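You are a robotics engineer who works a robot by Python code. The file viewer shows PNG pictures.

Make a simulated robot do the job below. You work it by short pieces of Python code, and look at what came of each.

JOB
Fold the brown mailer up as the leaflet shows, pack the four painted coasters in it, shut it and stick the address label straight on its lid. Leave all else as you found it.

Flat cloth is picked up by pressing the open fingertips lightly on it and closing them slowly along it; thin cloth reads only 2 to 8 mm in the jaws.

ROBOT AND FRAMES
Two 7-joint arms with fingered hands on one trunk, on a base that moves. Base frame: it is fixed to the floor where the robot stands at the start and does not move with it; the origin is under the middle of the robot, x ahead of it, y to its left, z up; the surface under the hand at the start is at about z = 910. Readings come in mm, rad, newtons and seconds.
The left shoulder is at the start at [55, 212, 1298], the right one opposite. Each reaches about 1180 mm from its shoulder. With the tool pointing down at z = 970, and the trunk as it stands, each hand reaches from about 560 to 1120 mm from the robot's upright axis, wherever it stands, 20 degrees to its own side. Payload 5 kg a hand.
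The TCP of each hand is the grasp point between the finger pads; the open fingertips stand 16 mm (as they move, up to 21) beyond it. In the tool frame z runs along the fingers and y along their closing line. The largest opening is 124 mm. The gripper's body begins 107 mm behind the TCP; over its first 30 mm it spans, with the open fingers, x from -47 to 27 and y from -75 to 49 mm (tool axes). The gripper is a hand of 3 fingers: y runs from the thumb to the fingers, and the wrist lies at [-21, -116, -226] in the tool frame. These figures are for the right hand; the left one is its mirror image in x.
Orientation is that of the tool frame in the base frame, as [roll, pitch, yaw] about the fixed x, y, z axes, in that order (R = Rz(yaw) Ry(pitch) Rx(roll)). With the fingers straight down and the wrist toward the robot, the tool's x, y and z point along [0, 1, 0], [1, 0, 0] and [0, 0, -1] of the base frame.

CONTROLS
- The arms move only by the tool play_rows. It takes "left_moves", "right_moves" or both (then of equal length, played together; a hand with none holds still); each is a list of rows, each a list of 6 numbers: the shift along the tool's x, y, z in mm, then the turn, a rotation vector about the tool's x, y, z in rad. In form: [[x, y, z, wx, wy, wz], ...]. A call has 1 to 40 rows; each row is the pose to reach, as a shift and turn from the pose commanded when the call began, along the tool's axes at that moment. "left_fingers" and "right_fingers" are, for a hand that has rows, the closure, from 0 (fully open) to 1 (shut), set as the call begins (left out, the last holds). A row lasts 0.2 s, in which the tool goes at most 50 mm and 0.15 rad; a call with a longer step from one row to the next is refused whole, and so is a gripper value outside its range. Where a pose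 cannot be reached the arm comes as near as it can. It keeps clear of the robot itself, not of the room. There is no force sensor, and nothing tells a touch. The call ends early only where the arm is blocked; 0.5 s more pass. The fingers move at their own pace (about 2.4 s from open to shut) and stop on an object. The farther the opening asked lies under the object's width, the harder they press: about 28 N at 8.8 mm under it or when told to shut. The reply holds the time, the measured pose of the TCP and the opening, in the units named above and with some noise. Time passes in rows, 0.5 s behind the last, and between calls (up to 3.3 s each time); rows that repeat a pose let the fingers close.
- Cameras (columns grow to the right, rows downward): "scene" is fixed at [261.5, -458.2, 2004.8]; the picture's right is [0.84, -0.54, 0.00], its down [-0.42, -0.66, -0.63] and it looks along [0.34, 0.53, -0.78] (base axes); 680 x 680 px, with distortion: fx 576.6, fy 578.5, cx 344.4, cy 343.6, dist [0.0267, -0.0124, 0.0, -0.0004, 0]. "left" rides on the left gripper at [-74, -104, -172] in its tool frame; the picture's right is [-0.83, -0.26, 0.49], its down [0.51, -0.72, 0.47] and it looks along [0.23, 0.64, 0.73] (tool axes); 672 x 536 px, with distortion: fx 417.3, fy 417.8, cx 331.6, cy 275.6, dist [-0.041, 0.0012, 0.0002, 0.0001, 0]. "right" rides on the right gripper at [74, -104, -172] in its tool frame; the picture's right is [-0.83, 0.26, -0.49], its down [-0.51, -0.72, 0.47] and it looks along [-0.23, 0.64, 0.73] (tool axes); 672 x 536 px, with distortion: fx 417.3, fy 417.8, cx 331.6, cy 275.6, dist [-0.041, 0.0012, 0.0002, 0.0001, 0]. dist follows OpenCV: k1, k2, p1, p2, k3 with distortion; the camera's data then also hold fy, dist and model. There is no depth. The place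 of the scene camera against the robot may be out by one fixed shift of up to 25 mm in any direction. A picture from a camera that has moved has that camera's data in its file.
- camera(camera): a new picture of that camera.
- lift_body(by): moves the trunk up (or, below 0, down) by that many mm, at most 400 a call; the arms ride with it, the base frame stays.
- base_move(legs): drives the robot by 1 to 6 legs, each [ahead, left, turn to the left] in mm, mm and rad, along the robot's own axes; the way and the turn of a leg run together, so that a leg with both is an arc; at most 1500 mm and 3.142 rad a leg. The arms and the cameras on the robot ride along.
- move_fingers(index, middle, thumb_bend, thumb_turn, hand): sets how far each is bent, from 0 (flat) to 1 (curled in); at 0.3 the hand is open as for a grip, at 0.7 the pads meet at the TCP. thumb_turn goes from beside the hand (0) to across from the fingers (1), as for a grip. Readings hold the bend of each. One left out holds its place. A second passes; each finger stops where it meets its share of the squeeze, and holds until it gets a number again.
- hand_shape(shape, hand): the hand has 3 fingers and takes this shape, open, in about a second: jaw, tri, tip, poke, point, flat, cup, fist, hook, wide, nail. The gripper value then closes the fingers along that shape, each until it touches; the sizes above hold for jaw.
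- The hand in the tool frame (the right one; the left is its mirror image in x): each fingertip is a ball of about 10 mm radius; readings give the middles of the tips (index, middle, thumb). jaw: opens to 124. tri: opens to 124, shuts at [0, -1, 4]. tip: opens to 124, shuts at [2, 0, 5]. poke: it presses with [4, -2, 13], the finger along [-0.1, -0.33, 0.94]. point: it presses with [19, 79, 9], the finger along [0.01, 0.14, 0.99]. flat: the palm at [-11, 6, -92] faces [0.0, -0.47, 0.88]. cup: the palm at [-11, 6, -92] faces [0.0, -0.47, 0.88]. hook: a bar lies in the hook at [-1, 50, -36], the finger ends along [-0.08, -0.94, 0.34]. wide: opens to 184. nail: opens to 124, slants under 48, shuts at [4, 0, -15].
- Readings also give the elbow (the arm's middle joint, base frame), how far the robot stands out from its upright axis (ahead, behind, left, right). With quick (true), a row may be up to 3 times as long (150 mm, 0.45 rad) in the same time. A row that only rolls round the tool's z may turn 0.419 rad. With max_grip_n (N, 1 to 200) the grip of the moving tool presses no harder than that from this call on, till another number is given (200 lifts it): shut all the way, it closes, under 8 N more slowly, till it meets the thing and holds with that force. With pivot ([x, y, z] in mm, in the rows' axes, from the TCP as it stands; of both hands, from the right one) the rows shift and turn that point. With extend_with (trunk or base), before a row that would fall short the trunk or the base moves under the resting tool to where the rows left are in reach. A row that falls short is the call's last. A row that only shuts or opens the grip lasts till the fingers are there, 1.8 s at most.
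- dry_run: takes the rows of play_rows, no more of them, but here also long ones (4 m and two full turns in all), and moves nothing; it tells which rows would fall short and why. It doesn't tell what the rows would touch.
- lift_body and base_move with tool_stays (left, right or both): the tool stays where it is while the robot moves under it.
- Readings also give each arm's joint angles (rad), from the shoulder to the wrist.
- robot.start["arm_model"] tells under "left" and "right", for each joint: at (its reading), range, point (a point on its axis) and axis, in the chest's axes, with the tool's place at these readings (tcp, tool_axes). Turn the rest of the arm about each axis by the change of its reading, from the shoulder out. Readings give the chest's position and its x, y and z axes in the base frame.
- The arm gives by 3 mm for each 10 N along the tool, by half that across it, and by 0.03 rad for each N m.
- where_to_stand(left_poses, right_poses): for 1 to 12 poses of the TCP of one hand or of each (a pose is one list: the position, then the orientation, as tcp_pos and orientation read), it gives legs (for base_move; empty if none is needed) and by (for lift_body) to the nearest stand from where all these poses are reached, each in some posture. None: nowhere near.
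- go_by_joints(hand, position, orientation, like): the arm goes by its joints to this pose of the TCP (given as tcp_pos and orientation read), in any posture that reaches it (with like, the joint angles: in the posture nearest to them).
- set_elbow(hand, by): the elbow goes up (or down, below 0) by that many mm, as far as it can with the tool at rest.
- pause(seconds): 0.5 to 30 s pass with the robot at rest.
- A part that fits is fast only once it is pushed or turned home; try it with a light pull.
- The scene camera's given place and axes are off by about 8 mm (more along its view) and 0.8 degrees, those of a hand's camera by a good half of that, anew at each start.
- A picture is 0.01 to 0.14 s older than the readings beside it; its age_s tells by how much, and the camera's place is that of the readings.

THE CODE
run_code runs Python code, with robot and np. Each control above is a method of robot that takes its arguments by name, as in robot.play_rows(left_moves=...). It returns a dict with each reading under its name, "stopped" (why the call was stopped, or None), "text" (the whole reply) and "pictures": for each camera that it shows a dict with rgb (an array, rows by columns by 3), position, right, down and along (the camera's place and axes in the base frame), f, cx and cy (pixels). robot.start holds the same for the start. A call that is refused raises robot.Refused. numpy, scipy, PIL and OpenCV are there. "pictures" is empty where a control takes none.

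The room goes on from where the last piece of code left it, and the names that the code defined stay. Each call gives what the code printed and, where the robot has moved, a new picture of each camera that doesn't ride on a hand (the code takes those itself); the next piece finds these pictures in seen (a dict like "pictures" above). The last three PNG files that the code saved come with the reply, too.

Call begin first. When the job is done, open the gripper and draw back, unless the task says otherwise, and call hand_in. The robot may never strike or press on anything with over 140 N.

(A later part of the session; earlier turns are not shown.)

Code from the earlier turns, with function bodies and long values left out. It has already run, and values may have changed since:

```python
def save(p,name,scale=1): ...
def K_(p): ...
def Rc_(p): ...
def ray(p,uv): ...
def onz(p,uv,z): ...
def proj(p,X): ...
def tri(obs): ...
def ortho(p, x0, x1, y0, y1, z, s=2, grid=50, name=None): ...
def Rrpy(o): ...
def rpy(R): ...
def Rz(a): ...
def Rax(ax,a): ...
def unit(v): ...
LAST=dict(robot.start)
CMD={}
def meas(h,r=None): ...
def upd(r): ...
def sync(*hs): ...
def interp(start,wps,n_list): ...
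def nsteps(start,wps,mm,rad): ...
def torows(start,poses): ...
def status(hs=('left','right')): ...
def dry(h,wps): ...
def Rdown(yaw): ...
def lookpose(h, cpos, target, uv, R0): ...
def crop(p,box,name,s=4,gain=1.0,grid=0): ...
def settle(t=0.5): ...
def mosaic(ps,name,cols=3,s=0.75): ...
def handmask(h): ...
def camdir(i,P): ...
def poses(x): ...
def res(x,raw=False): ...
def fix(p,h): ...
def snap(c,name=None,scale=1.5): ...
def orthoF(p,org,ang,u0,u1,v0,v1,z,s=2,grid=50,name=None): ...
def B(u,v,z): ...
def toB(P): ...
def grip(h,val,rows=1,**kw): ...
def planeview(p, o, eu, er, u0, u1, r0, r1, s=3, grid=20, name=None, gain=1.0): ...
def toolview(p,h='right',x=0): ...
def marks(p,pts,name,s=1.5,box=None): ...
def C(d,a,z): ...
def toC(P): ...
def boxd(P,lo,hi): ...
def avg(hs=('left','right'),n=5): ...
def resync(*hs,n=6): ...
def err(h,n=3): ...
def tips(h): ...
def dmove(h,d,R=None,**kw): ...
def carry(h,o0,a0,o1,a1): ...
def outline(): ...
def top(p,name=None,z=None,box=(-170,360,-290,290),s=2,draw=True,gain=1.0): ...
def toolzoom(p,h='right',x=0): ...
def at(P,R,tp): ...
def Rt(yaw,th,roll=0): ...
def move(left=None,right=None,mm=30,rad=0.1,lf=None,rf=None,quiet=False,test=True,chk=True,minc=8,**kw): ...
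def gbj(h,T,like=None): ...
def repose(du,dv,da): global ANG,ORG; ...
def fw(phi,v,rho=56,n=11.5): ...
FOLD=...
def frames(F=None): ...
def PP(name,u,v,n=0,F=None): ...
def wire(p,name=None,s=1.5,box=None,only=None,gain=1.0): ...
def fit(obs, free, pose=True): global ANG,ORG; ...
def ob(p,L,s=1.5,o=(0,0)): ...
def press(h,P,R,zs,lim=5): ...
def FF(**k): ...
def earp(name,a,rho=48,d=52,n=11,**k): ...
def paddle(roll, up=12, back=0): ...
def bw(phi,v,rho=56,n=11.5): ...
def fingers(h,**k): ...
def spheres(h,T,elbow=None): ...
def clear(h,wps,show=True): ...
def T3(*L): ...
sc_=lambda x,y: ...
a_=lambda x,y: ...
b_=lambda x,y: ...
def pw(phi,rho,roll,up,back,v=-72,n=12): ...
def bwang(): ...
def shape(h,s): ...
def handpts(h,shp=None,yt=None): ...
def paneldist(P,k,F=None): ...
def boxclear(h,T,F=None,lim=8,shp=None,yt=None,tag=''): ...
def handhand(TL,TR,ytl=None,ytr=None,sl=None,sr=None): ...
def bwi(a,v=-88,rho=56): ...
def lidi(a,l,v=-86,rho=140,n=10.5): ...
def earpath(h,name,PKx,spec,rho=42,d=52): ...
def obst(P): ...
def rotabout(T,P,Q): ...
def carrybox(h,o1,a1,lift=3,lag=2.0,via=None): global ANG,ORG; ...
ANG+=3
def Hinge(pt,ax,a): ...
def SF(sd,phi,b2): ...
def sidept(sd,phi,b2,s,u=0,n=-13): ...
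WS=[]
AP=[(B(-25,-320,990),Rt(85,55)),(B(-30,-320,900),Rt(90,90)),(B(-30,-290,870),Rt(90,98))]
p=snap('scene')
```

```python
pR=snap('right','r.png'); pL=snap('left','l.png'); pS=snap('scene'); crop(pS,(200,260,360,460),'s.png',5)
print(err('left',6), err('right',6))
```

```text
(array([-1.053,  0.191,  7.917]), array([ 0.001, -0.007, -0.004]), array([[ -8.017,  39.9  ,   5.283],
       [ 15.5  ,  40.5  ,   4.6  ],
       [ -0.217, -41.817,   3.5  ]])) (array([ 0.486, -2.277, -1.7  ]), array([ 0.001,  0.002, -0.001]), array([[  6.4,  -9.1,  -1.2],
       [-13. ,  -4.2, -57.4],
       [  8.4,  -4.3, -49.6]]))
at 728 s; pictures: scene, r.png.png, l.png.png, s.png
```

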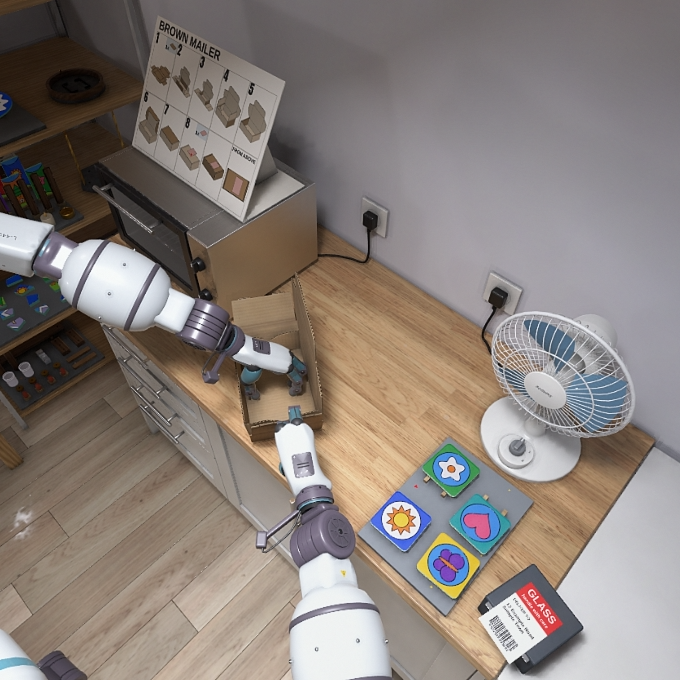

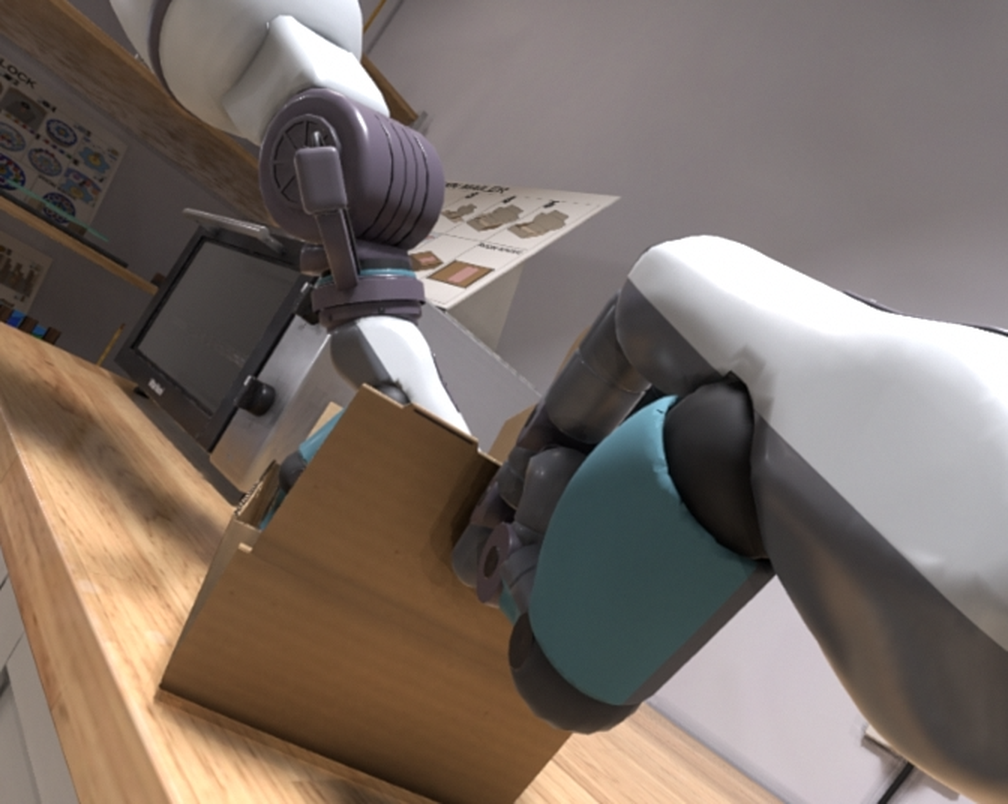

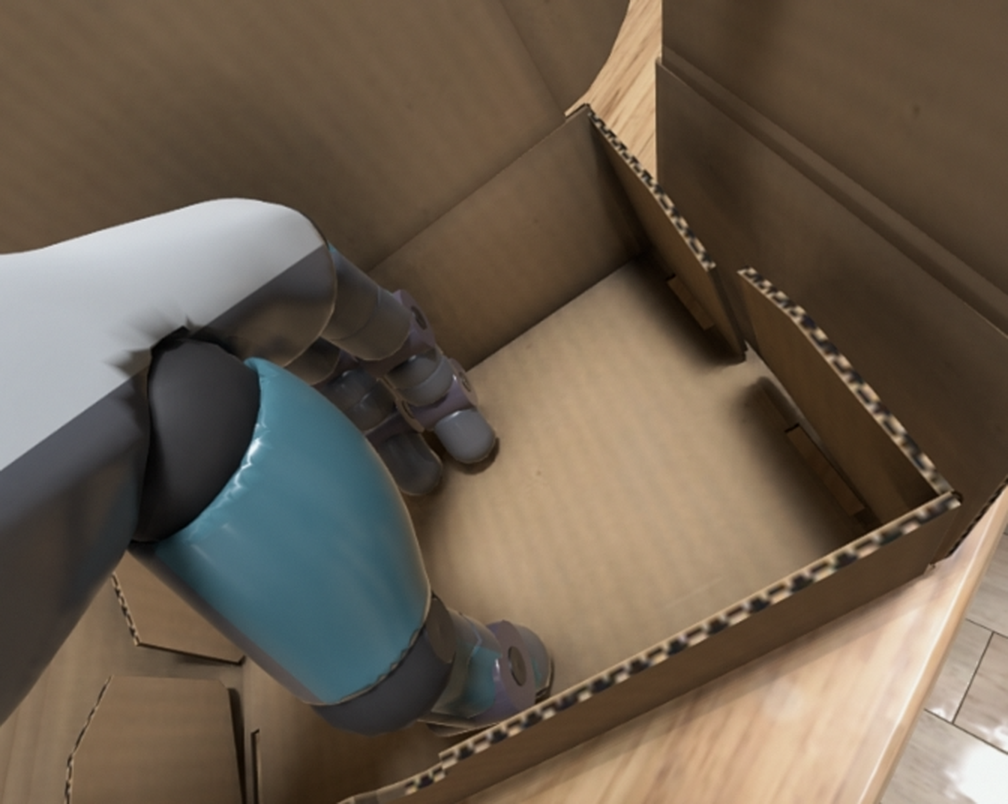

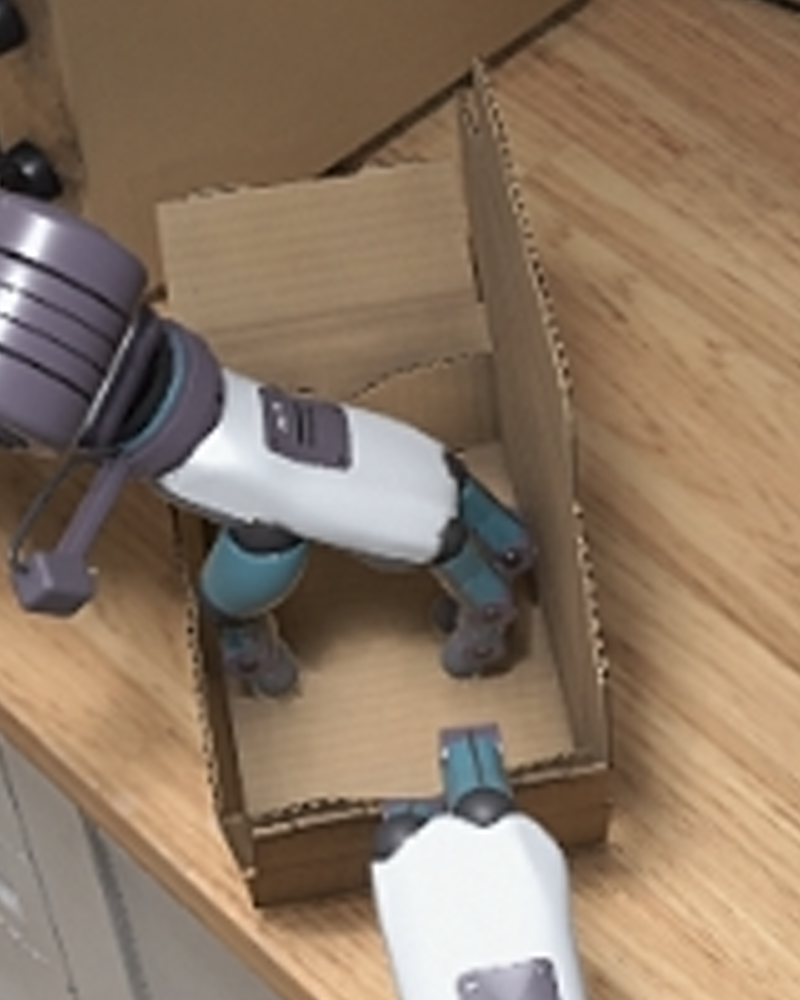

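```python
P0=CMD['left'][0].copy(); R0=CMD['left'][1]
for z in [921,919,917]:
    move(left=(np.r_[P0[:2],z],R0),quiet=True,mm=5,test=False,chk=False)
    e,er,t=err('left',2); print(z,e.round(1),er.round(3),t.round(1).tolist(), LAST['right_fingertips'][0], (meas('right')[0]-CMD['right'][0]).round(1))
pR=snap('right','r'); pL=snap('left','l'); pS=snap('scene'); crop(pS,(200,260,360,460),'s.png',5);
```

```text
921 [-0.8 -1.  10.2] [ 0.001 -0.008 -0.003] [[-8.5, 40.8, 5.0], [15.5, 40.5, 4.6], [0.0, -41.9, 3.1]] [7.0, -9.7, -1.3] [ 0.9 -3.1 -4. ]
919 [-1.4 -0.4 11.4] [ 0.001 -0.009 -0.004] [[-9.4, 41.1, 4.2], [15.5, 40.5, 4.6], [-0.1, -41.9, 3.6]] [7.3, -11.1, -2.4] [ 0.6 -3.8 -3.6]
917 [-1.7  0.2 11.9] [ 0.004 -0.005 -0.006] [[-7.9, 41.7, 4.2], [15.5, 40.5, 4.6], [0.1, -42.1, 3.2]] [5.8, -7.6, -0.3] [ 0.9 -1.7 -2.3]
at 733 s; pictures: scene, r.png, l.png, s.png
```

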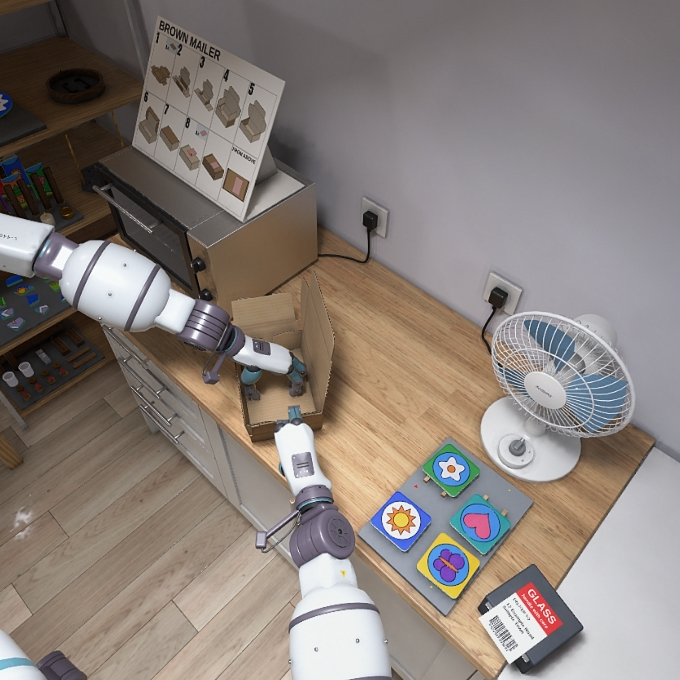

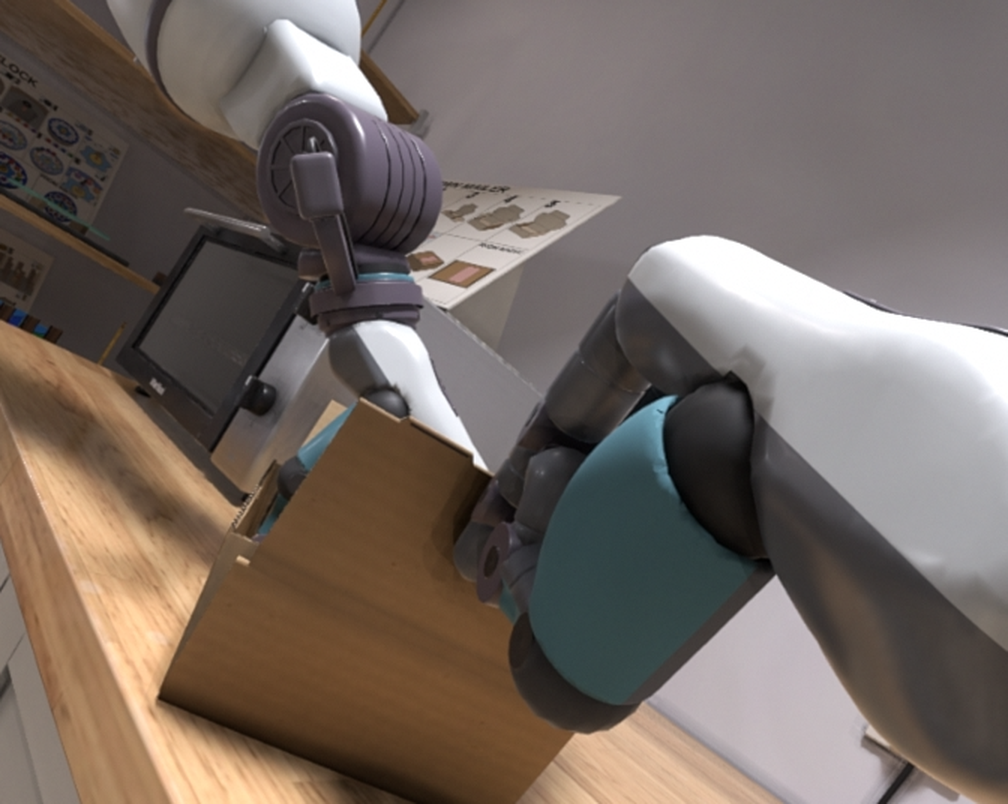

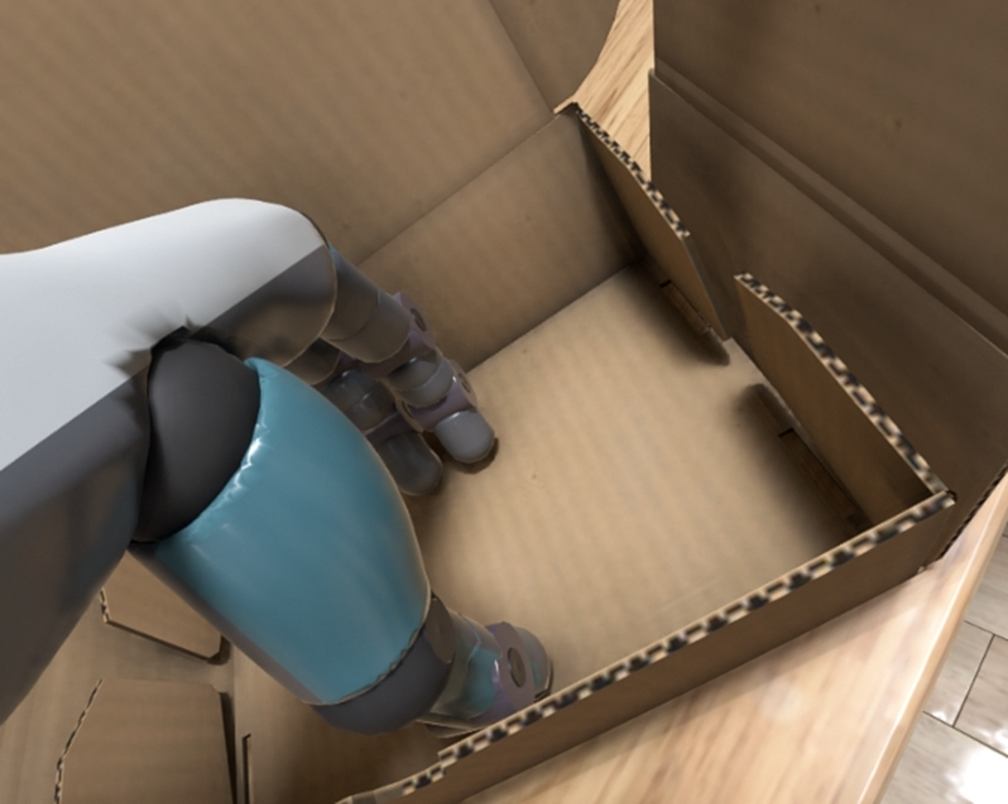

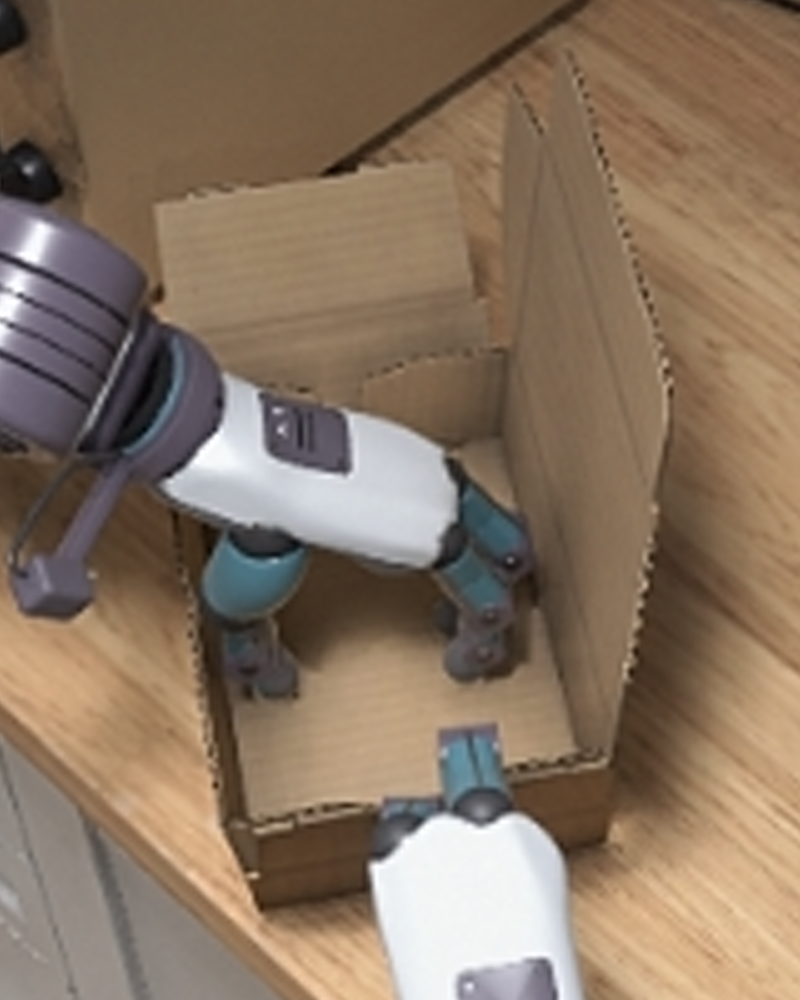

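```python
repose(0,45,0); FOLD.update(SF('R',68,12)); FOLD['back']=83
O=ob(pL,[((575,105),'back',140,-112),((651,70),'sideR',75,-184),((945,492),'front',-140,-112),((632,262),'base',74,-112),((686,236),'earBR',125,-182),((738,278),'earFR',-125,-182),((246,736),'base',-24,106),((783,435),'base',-24,-106),((103,592),'earBL',125,182),((100,680),'earFL',-125,182)])
O+=ob(pR,[((160,697),'sideR',-75,-115.5),((360,400),'inR',-69,-256),((238,560),'sideR',-75,-184)])
O+=ob(pS,[((157,203),'inL',-69,256),((451,161),'inL',69,256),((567,50),'tuck',348,85),((515,85),'dustL',258,163)],5,(200,260))
fit(O,['sideR','inR','sideL','front','back','lid','earFR','earBR','earFL','earBL'])
wire(pL,'l.png'); wire(pR,'r.png'); wire(pS,'s.png',5,(200,260,360,460)); print(toB(CMD['left'][0]),toB(CMD['right'][0]))
```

```text
ORG [534.337 236.932   0.   ] [576.303  97.61    0.   ] ANG -20.25121911620537
ORG [538.21 236.89   0.  ] C [580.045  96.612   0.   ] ANG -18.81 {'sideR': np.float64(69.8), 'inR': np.float64(-6.9), 'sideL': np.float64(61.8), 'front': np.float64(82.1), 'back': np.float64(81.8), 'lid': np.float64(1.6), 'earFR': np.float64(87.4), 'earBR': np.float64(89.0), 'earFL': np.float64(91.3), 'earBL': np.float64(94.2)} res [-0.8  3.5  0.   0.9 -0.6  1.   8.8 -7.4 -4.7 -7.2 -2.8 -4.7  2.1 -1.1 -6.6  0.7  6.4  8.3 -1.  -1.8 -5.  -2.  -2.5 -0.9 -2.3 -0.7 -1.5  0.6  0.1 -0.5  0.3
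  0.5 -0.6 -0.4]
[ -7.804  -6.106 917.   ] [  -2.551 -155.261 1028.95 ]
at 733 s; pictures: l.png, r.png, s.png
```

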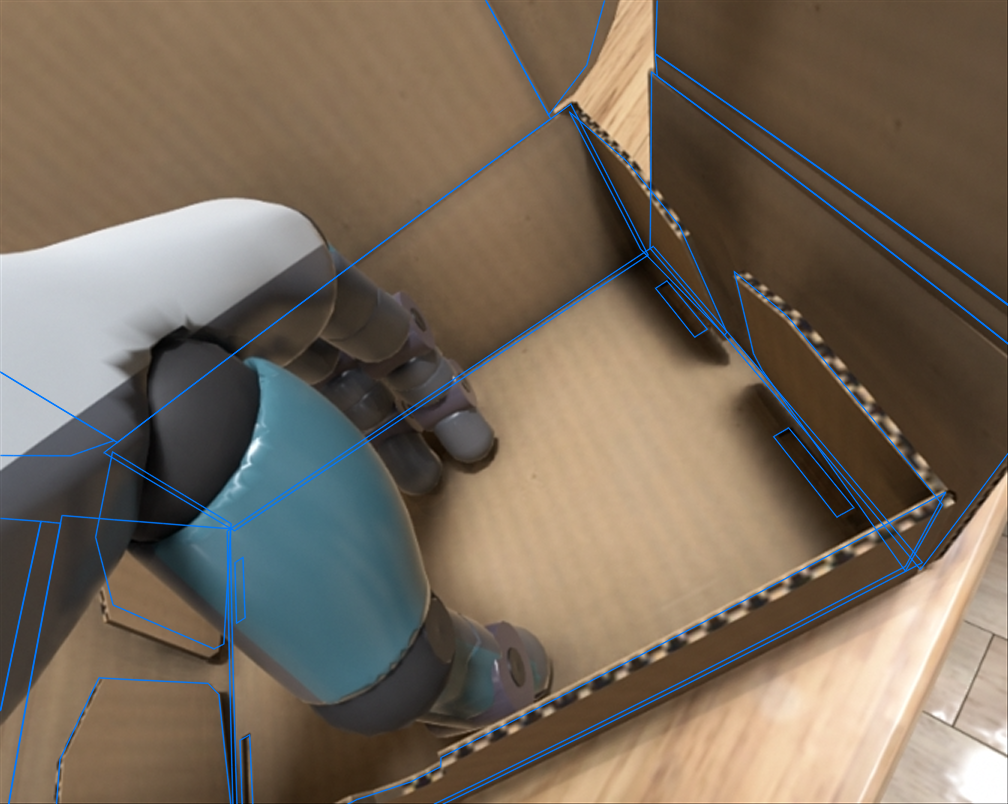

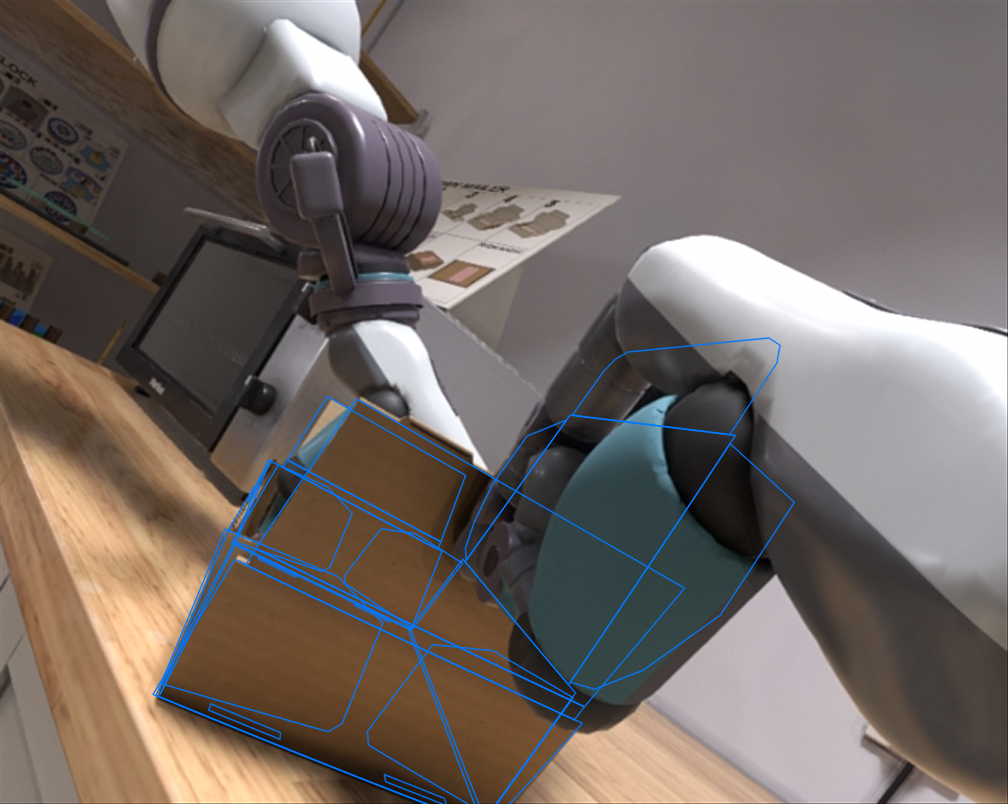

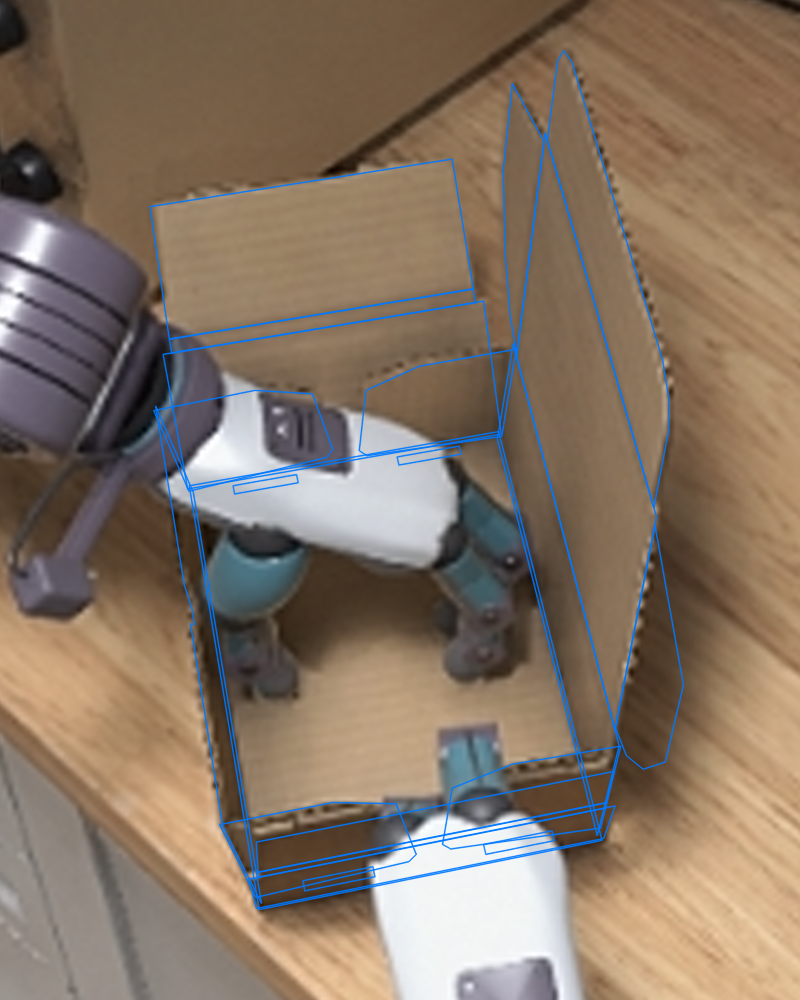

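```python
move(right=[(B(-5,-200,1012),Rt(90,55)),(B(-10,-250,1020),Rt(88,45)),(B(-20,-280,1060),Rt(85,30))],mm=8)
FOLD.update(SF('R',46,0))
pR=snap('right'); pL=snap('left'); pS=snap('scene')
wire(pL,'l.png'); wire(pR,'r.png'); wire(pS,'s.png',5,(200,260,360,460)); status()
```

```text
right pos [ 427.8  -21.4 1058.9] err [-1.2  0.3 -1.1] rot [ 0.002  0.001 -0.002] w 0.0 elb [195.9, -620.2, 1290.8] q [ 2.13  1.43 -1.98  2.33  0.97 -0.23  0.47]
left pos [527.6 234.2 928.6] err [-1.3  0.6 11.6] rot [ 0.003 -0.002 -0.007] w 60.9 elb [113.0, 533.1, 1356.7] q [ 2.18  0.55 -2.15  1.72  1.23 -0.52  0.72]
right pos [ 427.8  -21.4 1058.9] err [-1.2  0.3 -1.1] rot [ 0.002  0.001 -0.002] w 0.0 elb [195.9, -620.2, 1290.8] q [ 2.13  1.43 -1.98  2.33  0.97 -0.23  0.47]
at 738 s; pictures: scene, l.png, r.png, s.png
```

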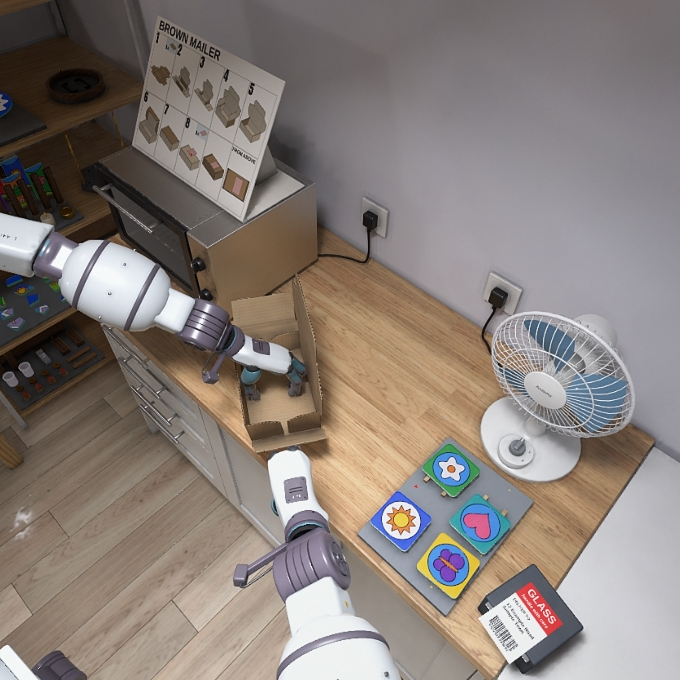

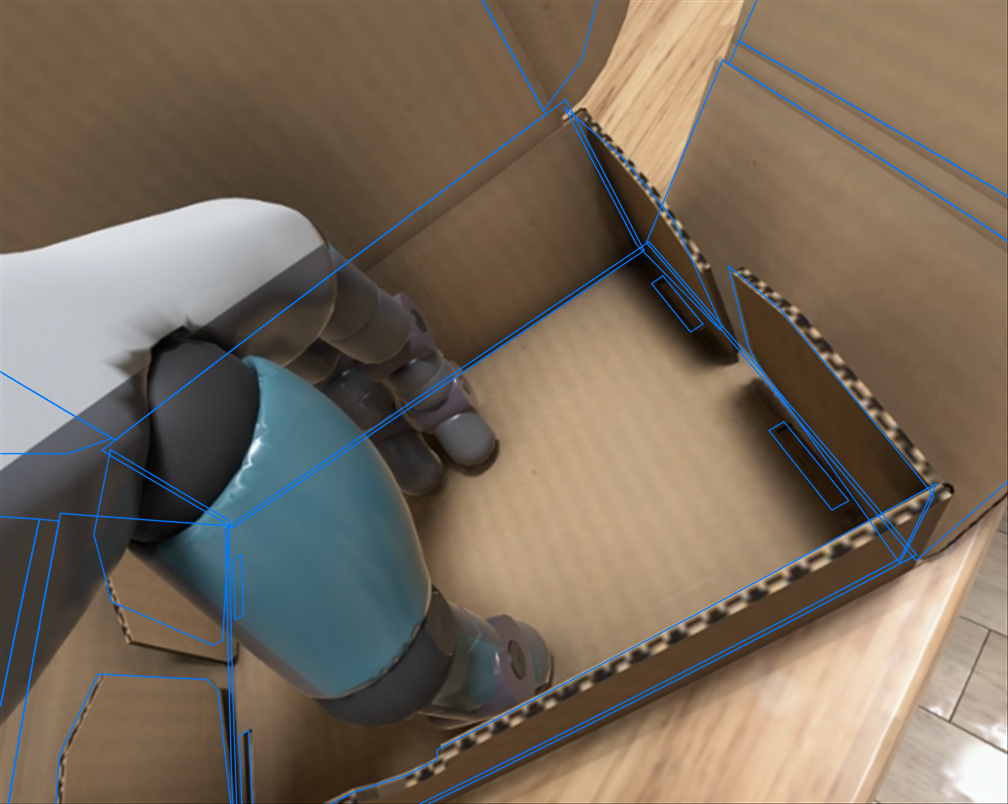

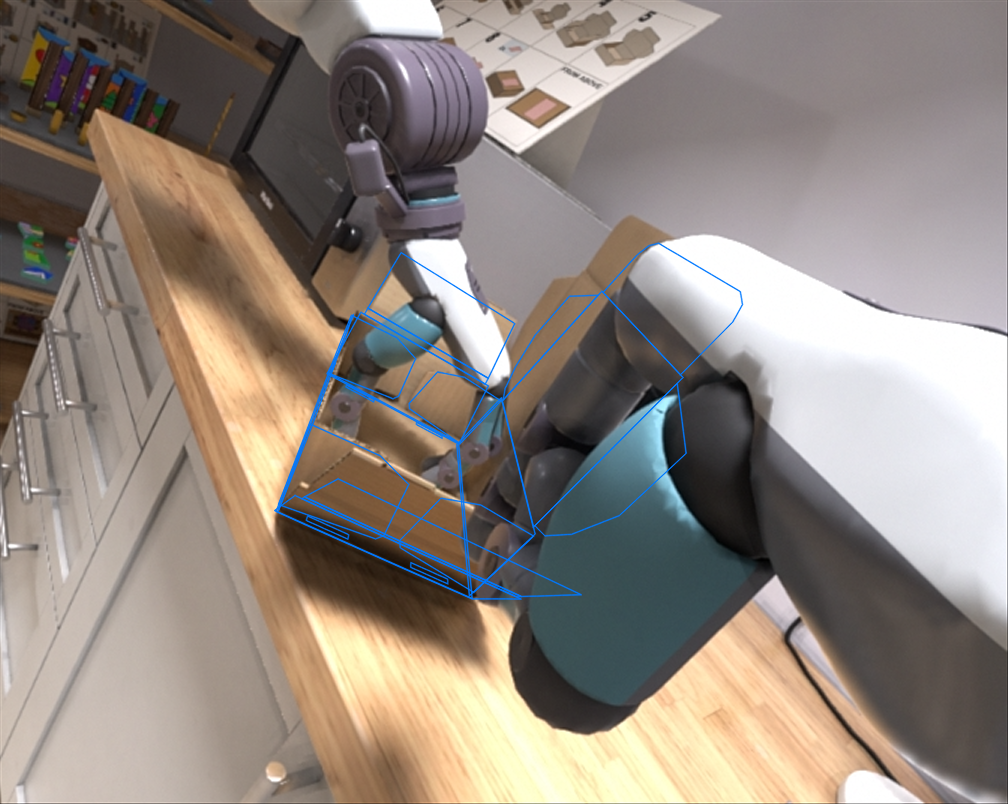

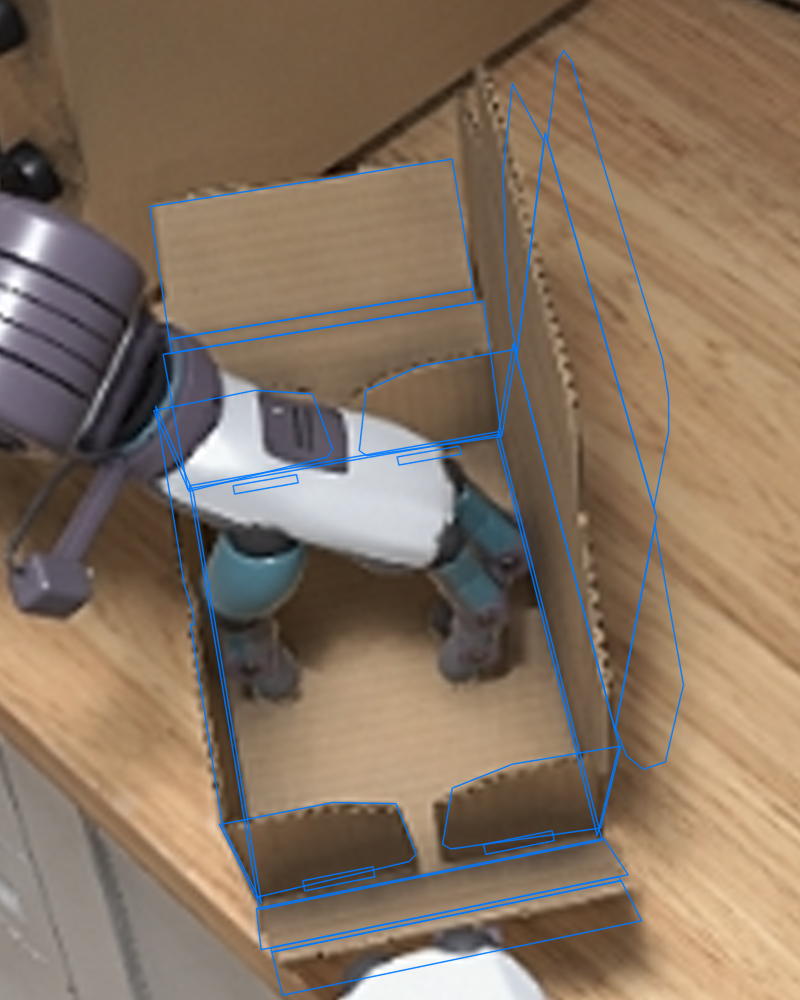

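```python
FOLD.update(SF('R',50,6)); FOLD.update(back=90.3,lid=0.5,earBR=88)
shape('right','jaw'); grip('right',0.6,rows=4)
move(left=[(np.r_[CMD['left'][0][:2],938],CMD['left'][1])],mm=6,chk=False)
move(left=[(B(-8,35,940),Rt(0,0)),(B(-4,35,934),Rt(0,0))],mm=8)
press('left',B(-4,35,0),Rt(0,0),[928,924,921],lim=8)
FT=np.array([0,41,5.])
Pf=CMD['left'][0]+CMD['left'][1]@FT
move(left=[at(Pf,Rt(0,-8),FT)],mm=3,rad=0.03,chk=False)
pR=snap('right'); pL=snap('left'); pS=snap('scene')
wire(pL,'l.png'); wire(pR,'r.png'); wire(pS,'s.png',5,(200,260,360,460)); print(err('left',3))
```

```text
jaw [[7.6, 70.1, 4.5], [-14.3, 69.0, 5.6], [0.8, -68.4, 3.2]] [0.31, 0.32, 0.34, 0.98] 115.0 None
grip 0.6 [[8.9, 33.7, 4.4], [-14.9, 34.0, 4.4], [-0.2, -36.1, 3.0]] [0.54, 0.54, 0.53, 1.0] 50.6 None
 left pos [526.4 232.4 939. ] err [-2.5 -1.2  1. ] rot [ 0.004 -0.007 -0.001] w 61.8 elb [112.4, 532.9, 1366.3] q [ 2.2   0.55 -2.15  1.74  1.22 -0.53  0.74]
 left pos [543.5 272.  934.7] err [-2.2  0.7  0.7] rot [ 0.003 -0.009 -0.002] w 61.7 elb [105.6, 536.7, 1363.9] q [ 2.19  0.56 -2.18  1.67  1.31 -0.49  0.64]
928 [-1.4 -0.2  0.8] [ 0.002 -0.007 -0.002] [[-8.7, 40.1, 5.1], [15.0, 41.4, 5.2], [-0.1, -41.5, 4.1]]
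924 [-0.7 -0.3  5.4] [ 0.003 -0.004  0.   ] [[-8.9, 40.9, 5.4], [15.8, 41.0, 5.0], [-0.6, -42.4, 3.4]]
921 [-0.8 -0.3  7.7] [ 0.004 -0.003 -0.002] [[-9.0, 39.8, 4.2], [15.8, 40.5, 4.1], [0.1, -42.0, 3.2]]
 left pos [545.5 270.5 933.7] err [-1.2 -0.5  7. ] rot [-0.008 -0.028 -0.005] w 61.6 elb [126.1, 520.7, 1364.6] q [ 2.19  0.51 -2.17  1.59  1.53 -0.6   0.46]
(array([-1.346, -0.457,  6.743]), array([-0.01 , -0.027, -0.005]), array([[ -8.1  ,  41.8  ,   5.7  ],
       [ 15.1  ,  40.633,   5.2  ],
       [  0.1  , -41.9  ,   4.7  ]]))
at 753 s; pictures: scene, l.png, r.png, s.png
```

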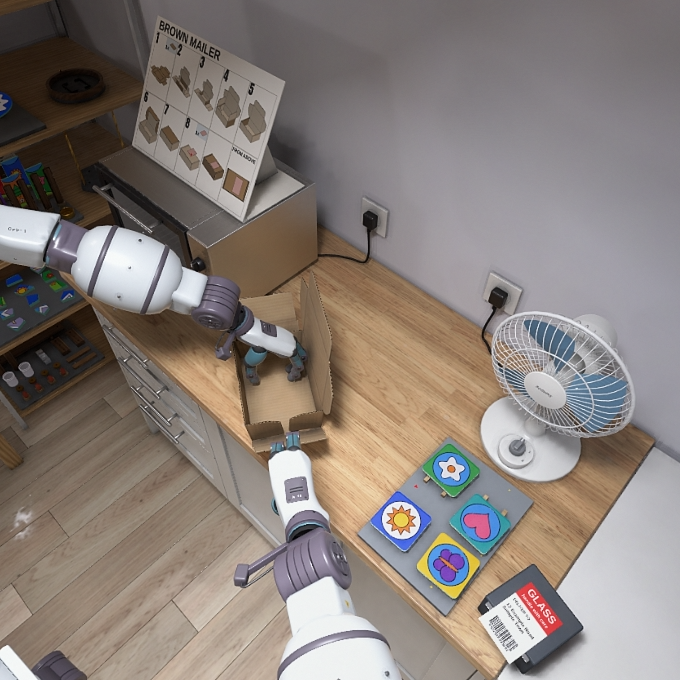

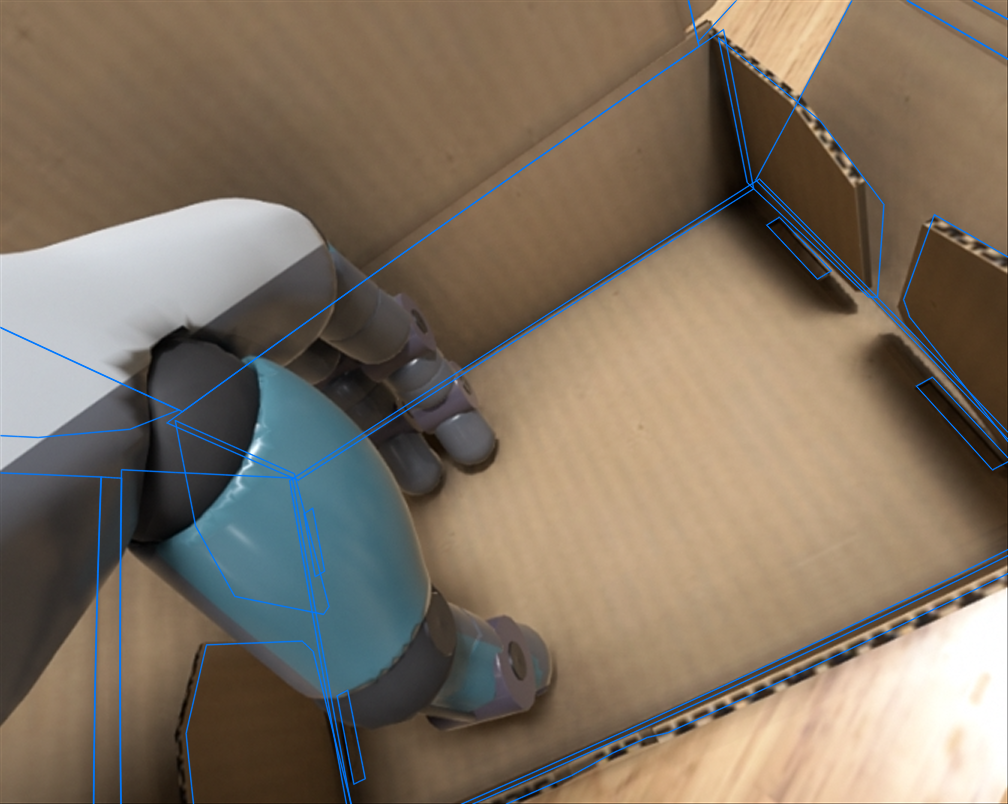

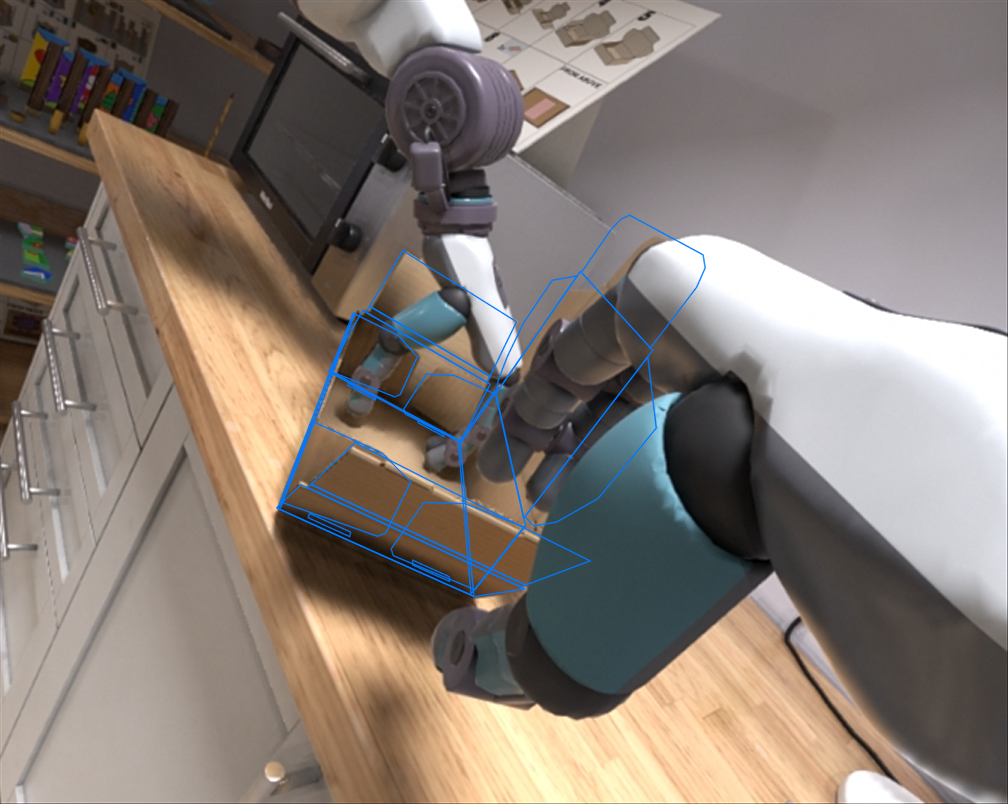

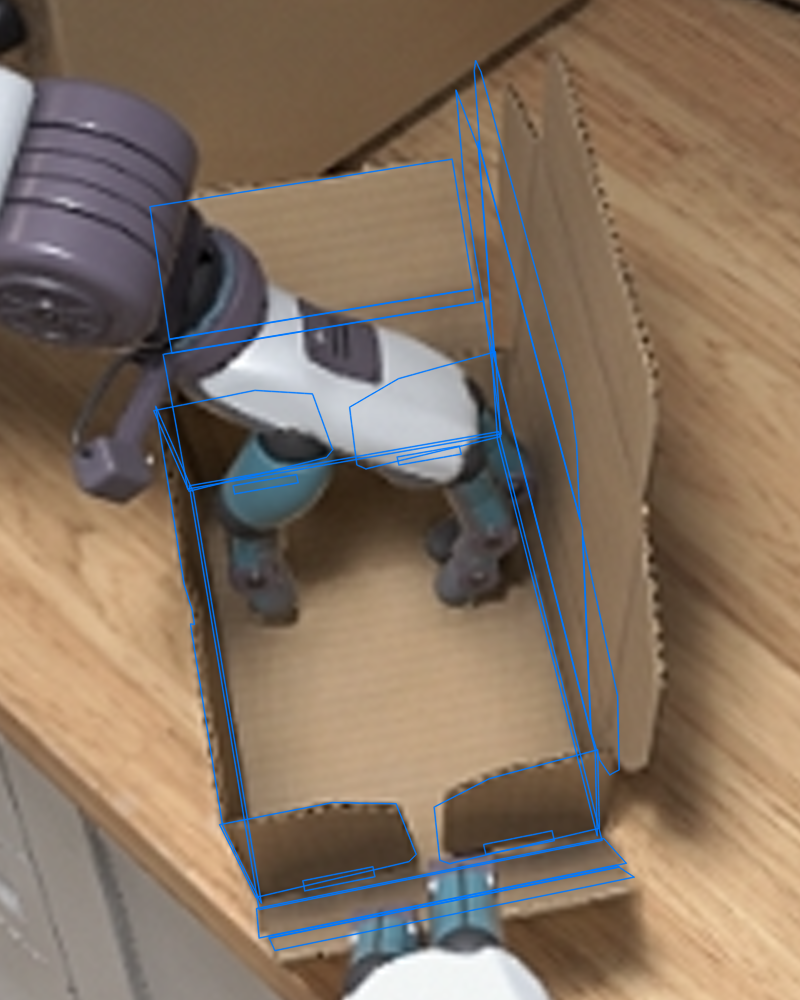

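```python
FOLD.update(SF('R',53,0)); FOLD.update(back=83.5,lid=0)
def rollpose(sd,phi,b2,s,th,h,u=0,n=-12.7):
    hd=1 if sd=='R' else -1
    return at(sidept(sd,phi,b2,s,u,n),Rt(90*hd,th),[-3.5*hd,h,4.5])
def showroll(hand,sd,spec,h):
    W=[]
    for phi,b,s,th in spec:
        T=rollpose(sd,phi,b,s,th,h,u=-3.5); W.append(T)
        tt=toB(T[0]+T[1]@[0,-h,3]); ft=toB(T[0]+T[1]@[0,h,4.5])
        hh=handhand(CMD['left'],T,ytr=h) if hand=='right' else handhand(T,CMD['right'],ytl=h)
        boxclear(hand,T,SF(sd,phi,b),lim=3,yt=h,tag=(phi,b,'f',ft.round().tolist(),'t',tt.round().tolist(),hh))
    return W
spec=[(42,0,34,68),(55,6,36,66),(66,10,38,62),(78,16,39,57),(90,24,40,52),(90,45,42,44),(90,65,44,35),(90,85,45,26),(90,100,45,20),(90,112,45,15)]
WR=showroll('right','R',spec,35)
AP=[(B(-10,-260,1020),Rt(88,50))]
for T in AP: boxclear('right',T)
clear('right',AP+WR); dry('right',AP+WR)
```

```text
(42, 0, 'f', [-7.0, -204.0, 976.0], 't', [-7.0, -232.0, 912.0], (182, 'cam', 'dipI')) [('inR', 'dipM', -11), ('inR', 'dipI', -11)]
(55, 6, 'f', [-7.0, -186.0, 1000.0], 't', [-7.0, -216.0, 936.0], (155, 'cam', 'dipI')) [('inR', 'dipM', -7), ('inR', 'dipI', -7)]
(66, 10, 'f', [-7.0, -166.0, 1015.0], 't', [-7.0, -200.0, 954.0], (130, 'cam', 'dipI')) [('inR', 'dipM', -3), ('inR', 'dipI', -3)]
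(78, 16, 'f', [-7.0, -139.0, 1025.0], 't', [-7.0, -178.0, 967.0], (103, 'cam', 'dipI')) [('inR', 'tipM', 0), ('inR', 'tipI', 0)]
(90, 24, 'f', [-7.0, -108.0, 1028.0], 't', [-7.0, -152.0, 974.0], (79, 'cam', 'dipI')) [('inR', 'tipM', 0), ('inR', 'tipI', 0)]
(90, 45, 'f', [-7.0, -91.0, 1024.0], 't', [-7.0, -143.0, 977.0], (62, 'cam', 'pipI')) [('inR', 'tipM', 0), ('inR', 'tipI', 0)]
(90, 65, 'f', [-7.0, -77.0, 1015.0], 't', [-7.0, -135.0, 976.0], (53, 'cam', 'pipI')) [('inR', 'tipM', 0), ('inR', 'tipI', 0)]
(90, 85, 'f', [-7.0, -67.0, 1001.0], 't', [-7.0, -131.0, 971.0], (50, 'cam', 'proxI')) [('inR', 'tipM', 0), ('inR', 'tipI', 0)]
(90, 100, 'f', [-7.0, -64.0, 988.0], 't', [-7.0, -130.0, 965.0], (45, 'cam', 'mcpI')) [('inR', 'tipM', 0), ('inR', 'tipI', 0)]
(90, 112, 'f', [-7.0, -64.0, 978.0], 't', [-7.0, -132.0, 961.0], (43, 'cam', 'mcpI')) [('inR', 'tipM', 0), ('inR', 'tipI', 0)]
 []
clear right {'oven': (280, 13), 'leaf': (342, 5), 'fan': (294, 0), 'counter': (33, 6), 'mat': (38, 3), 'wall': (476, 14), 'disp': (146, 9), 'other': 50} (50, 5, 1)
11 every row is in reach
right fingertips at the last pose, as now bent (base frame): [[503.0, 181.0, 976.0], [526.0, 173.0, 976.0], [489.0, 114.0, 960.0]]
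at 753 s; pictures: scene
```

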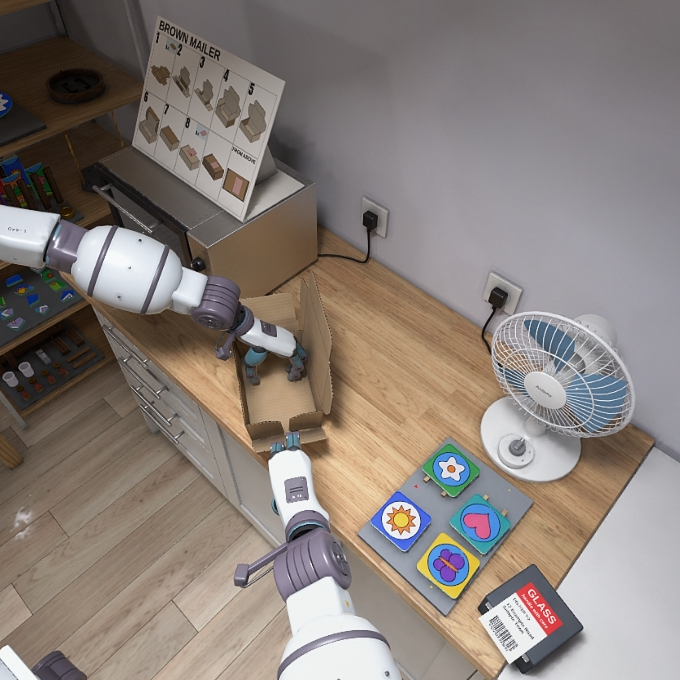

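```python
def showroll(hand,sd,spec,h,u=2):
    W=[]
    for phi,b,s,th in spec:
        T=rollpose(sd,phi,b,s,th,h,u=u); W.append(T)
        tt=toB(T[0]+T[1]@[0,-h,3]); ft=toB(T[0]+T[1]@[0,h,4.5])
        hh=handhand(CMD['left'],T,ytr=h) if hand=='right' else handhand(T,CMD['right'],ytl=h)
        boxclear(hand,T,SF(sd,phi,b),lim=3,yt=h,tag=(phi,b,'f',ft.round().tolist(),'t',tt.round().tolist(),hh))
    return W
spec=[(55,4,33,64),(66,10,37,62),(78,16,39,57),(90,24,40,52),(90,45,42,44),(90,65,44,35),(90,85,45,26),(90,100,45,20),(90,112,45,15)]
WR=showroll('right','R',spec,35)
T0=(WR[0][0]+Rz(ANG)@[0,-40,0],WR[0][1])
move(right=[(T0[0]+Rz(ANG)@[0,-15,45],Rt(90,52)),T0],mm=15)
move(right=WR[:3],mm=4)
FOLD.update(SF('R',78,16))
pR=snap('right'); pL=snap('left'); pS=snap('scene')
wire(pL,'l.png'); wire(pR,'r.png'); wire(pS,'s.png',5,(200,260,360,460)); print(err('left',2),LAST['right_fingertips'])
```

```text
(55, 4, 'f', [-2.0, -185.0, 996.0], 't', [-2.0, -217.0, 934.0], (157, 'cam', 'dipI')) [('inR', 'dipM', -9), ('inR', 'dipI', -9)]
(66, 10, 'f', [-1.0, -166.0, 1014.0], 't', [-1.0, -200.0, 953.0], (133, 'cam', 'dipI')) [('inR', 'dipM', -3), ('inR', 'dipI', -3)]
(78, 16, 'f', [-1.0, -139.0, 1025.0], 't', [-1.0, -178.0, 967.0], (105, 'cam', 'dipI')) [('inR', 'tipI', 0), ('inR', 'tipM', 0)]
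(90, 24, 'f', [-1.0, -108.0, 1028.0], 't', [-1.0, -152.0, 974.0], (82, 'cam', 'dipI')) [('inR', 'tipM', 0), ('inR', 'tipI', 0)]
(90, 45, 'f', [-2.0, -91.0, 1024.0], 't', [-1.0, -143.0, 977.0], (66, 'cam', 'pipI')) [('inR', 'tipI', 0), ('inR', 'tipM', 0)]
(90, 65, 'f', [-2.0, -77.0, 1015.0], 't', [-2.0, -135.0, 976.0], (57, 'cam', 'pipI')) [('inR', 'tipM', 0), ('inR', 'tipI', 0)]
(90, 85, 'f', [-2.0, -67.0, 1001.0], 't', [-1.0, -131.0, 971.0], (54, 'cam', 'proxI')) [('inR', 'tipM', 0), ('inR', 'tipI', 0)]
(90, 100, 'f', [-2.0, -64.0, 988.0], 't', [-1.0, -130.0, 965.0], (49, 'cam', 'mcpI')) [('inR', 'tipM', 0), ('inR', 'tipI', 0)]
(90, 112, 'f', [-2.0, -64.0, 978.0], 't', [-2.0, -132.0, 961.0], (45, 'tmeta', 'pipI')) [('inR', 'tipM', 0), ('inR', 'tipI', 0)]
 right pos [457.5   6.3 966.2] err [-0.4  0.6 -0.4] rot [0.004 0.001 0.001] w 50.4 elb [160.2, -594.6, 1081.9] q [ 0.64  1.16 -0.76  1.99  0.57  0.48  0.42]
 right pos [486.6  83.9 997.5] err [ 1.9 -0.4 -0.9] rot [ 0.002 -0.002 -0.003] w 50.3 elb [218.3, -549.6, 1076.3] q [ 0.92  1.07 -0.9   2.01  0.51  0.18  0.53]
(array([-1.246, -0.507,  6.993]), array([-0.009, -0.027, -0.003]), array([[ -8.6 ,  40.8 ,   4.75],
       [ 15.05,  40.05,   4.85],
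       [  0.1 , -41.9 ,   4.7 ]])) [[8.9, 33.7, 4.4], [-15.1, 33.8, 4.0], [-0.2, -36.1, 3.0]]
at 762 s; pictures: scene, l.png, r.png, s.png
```

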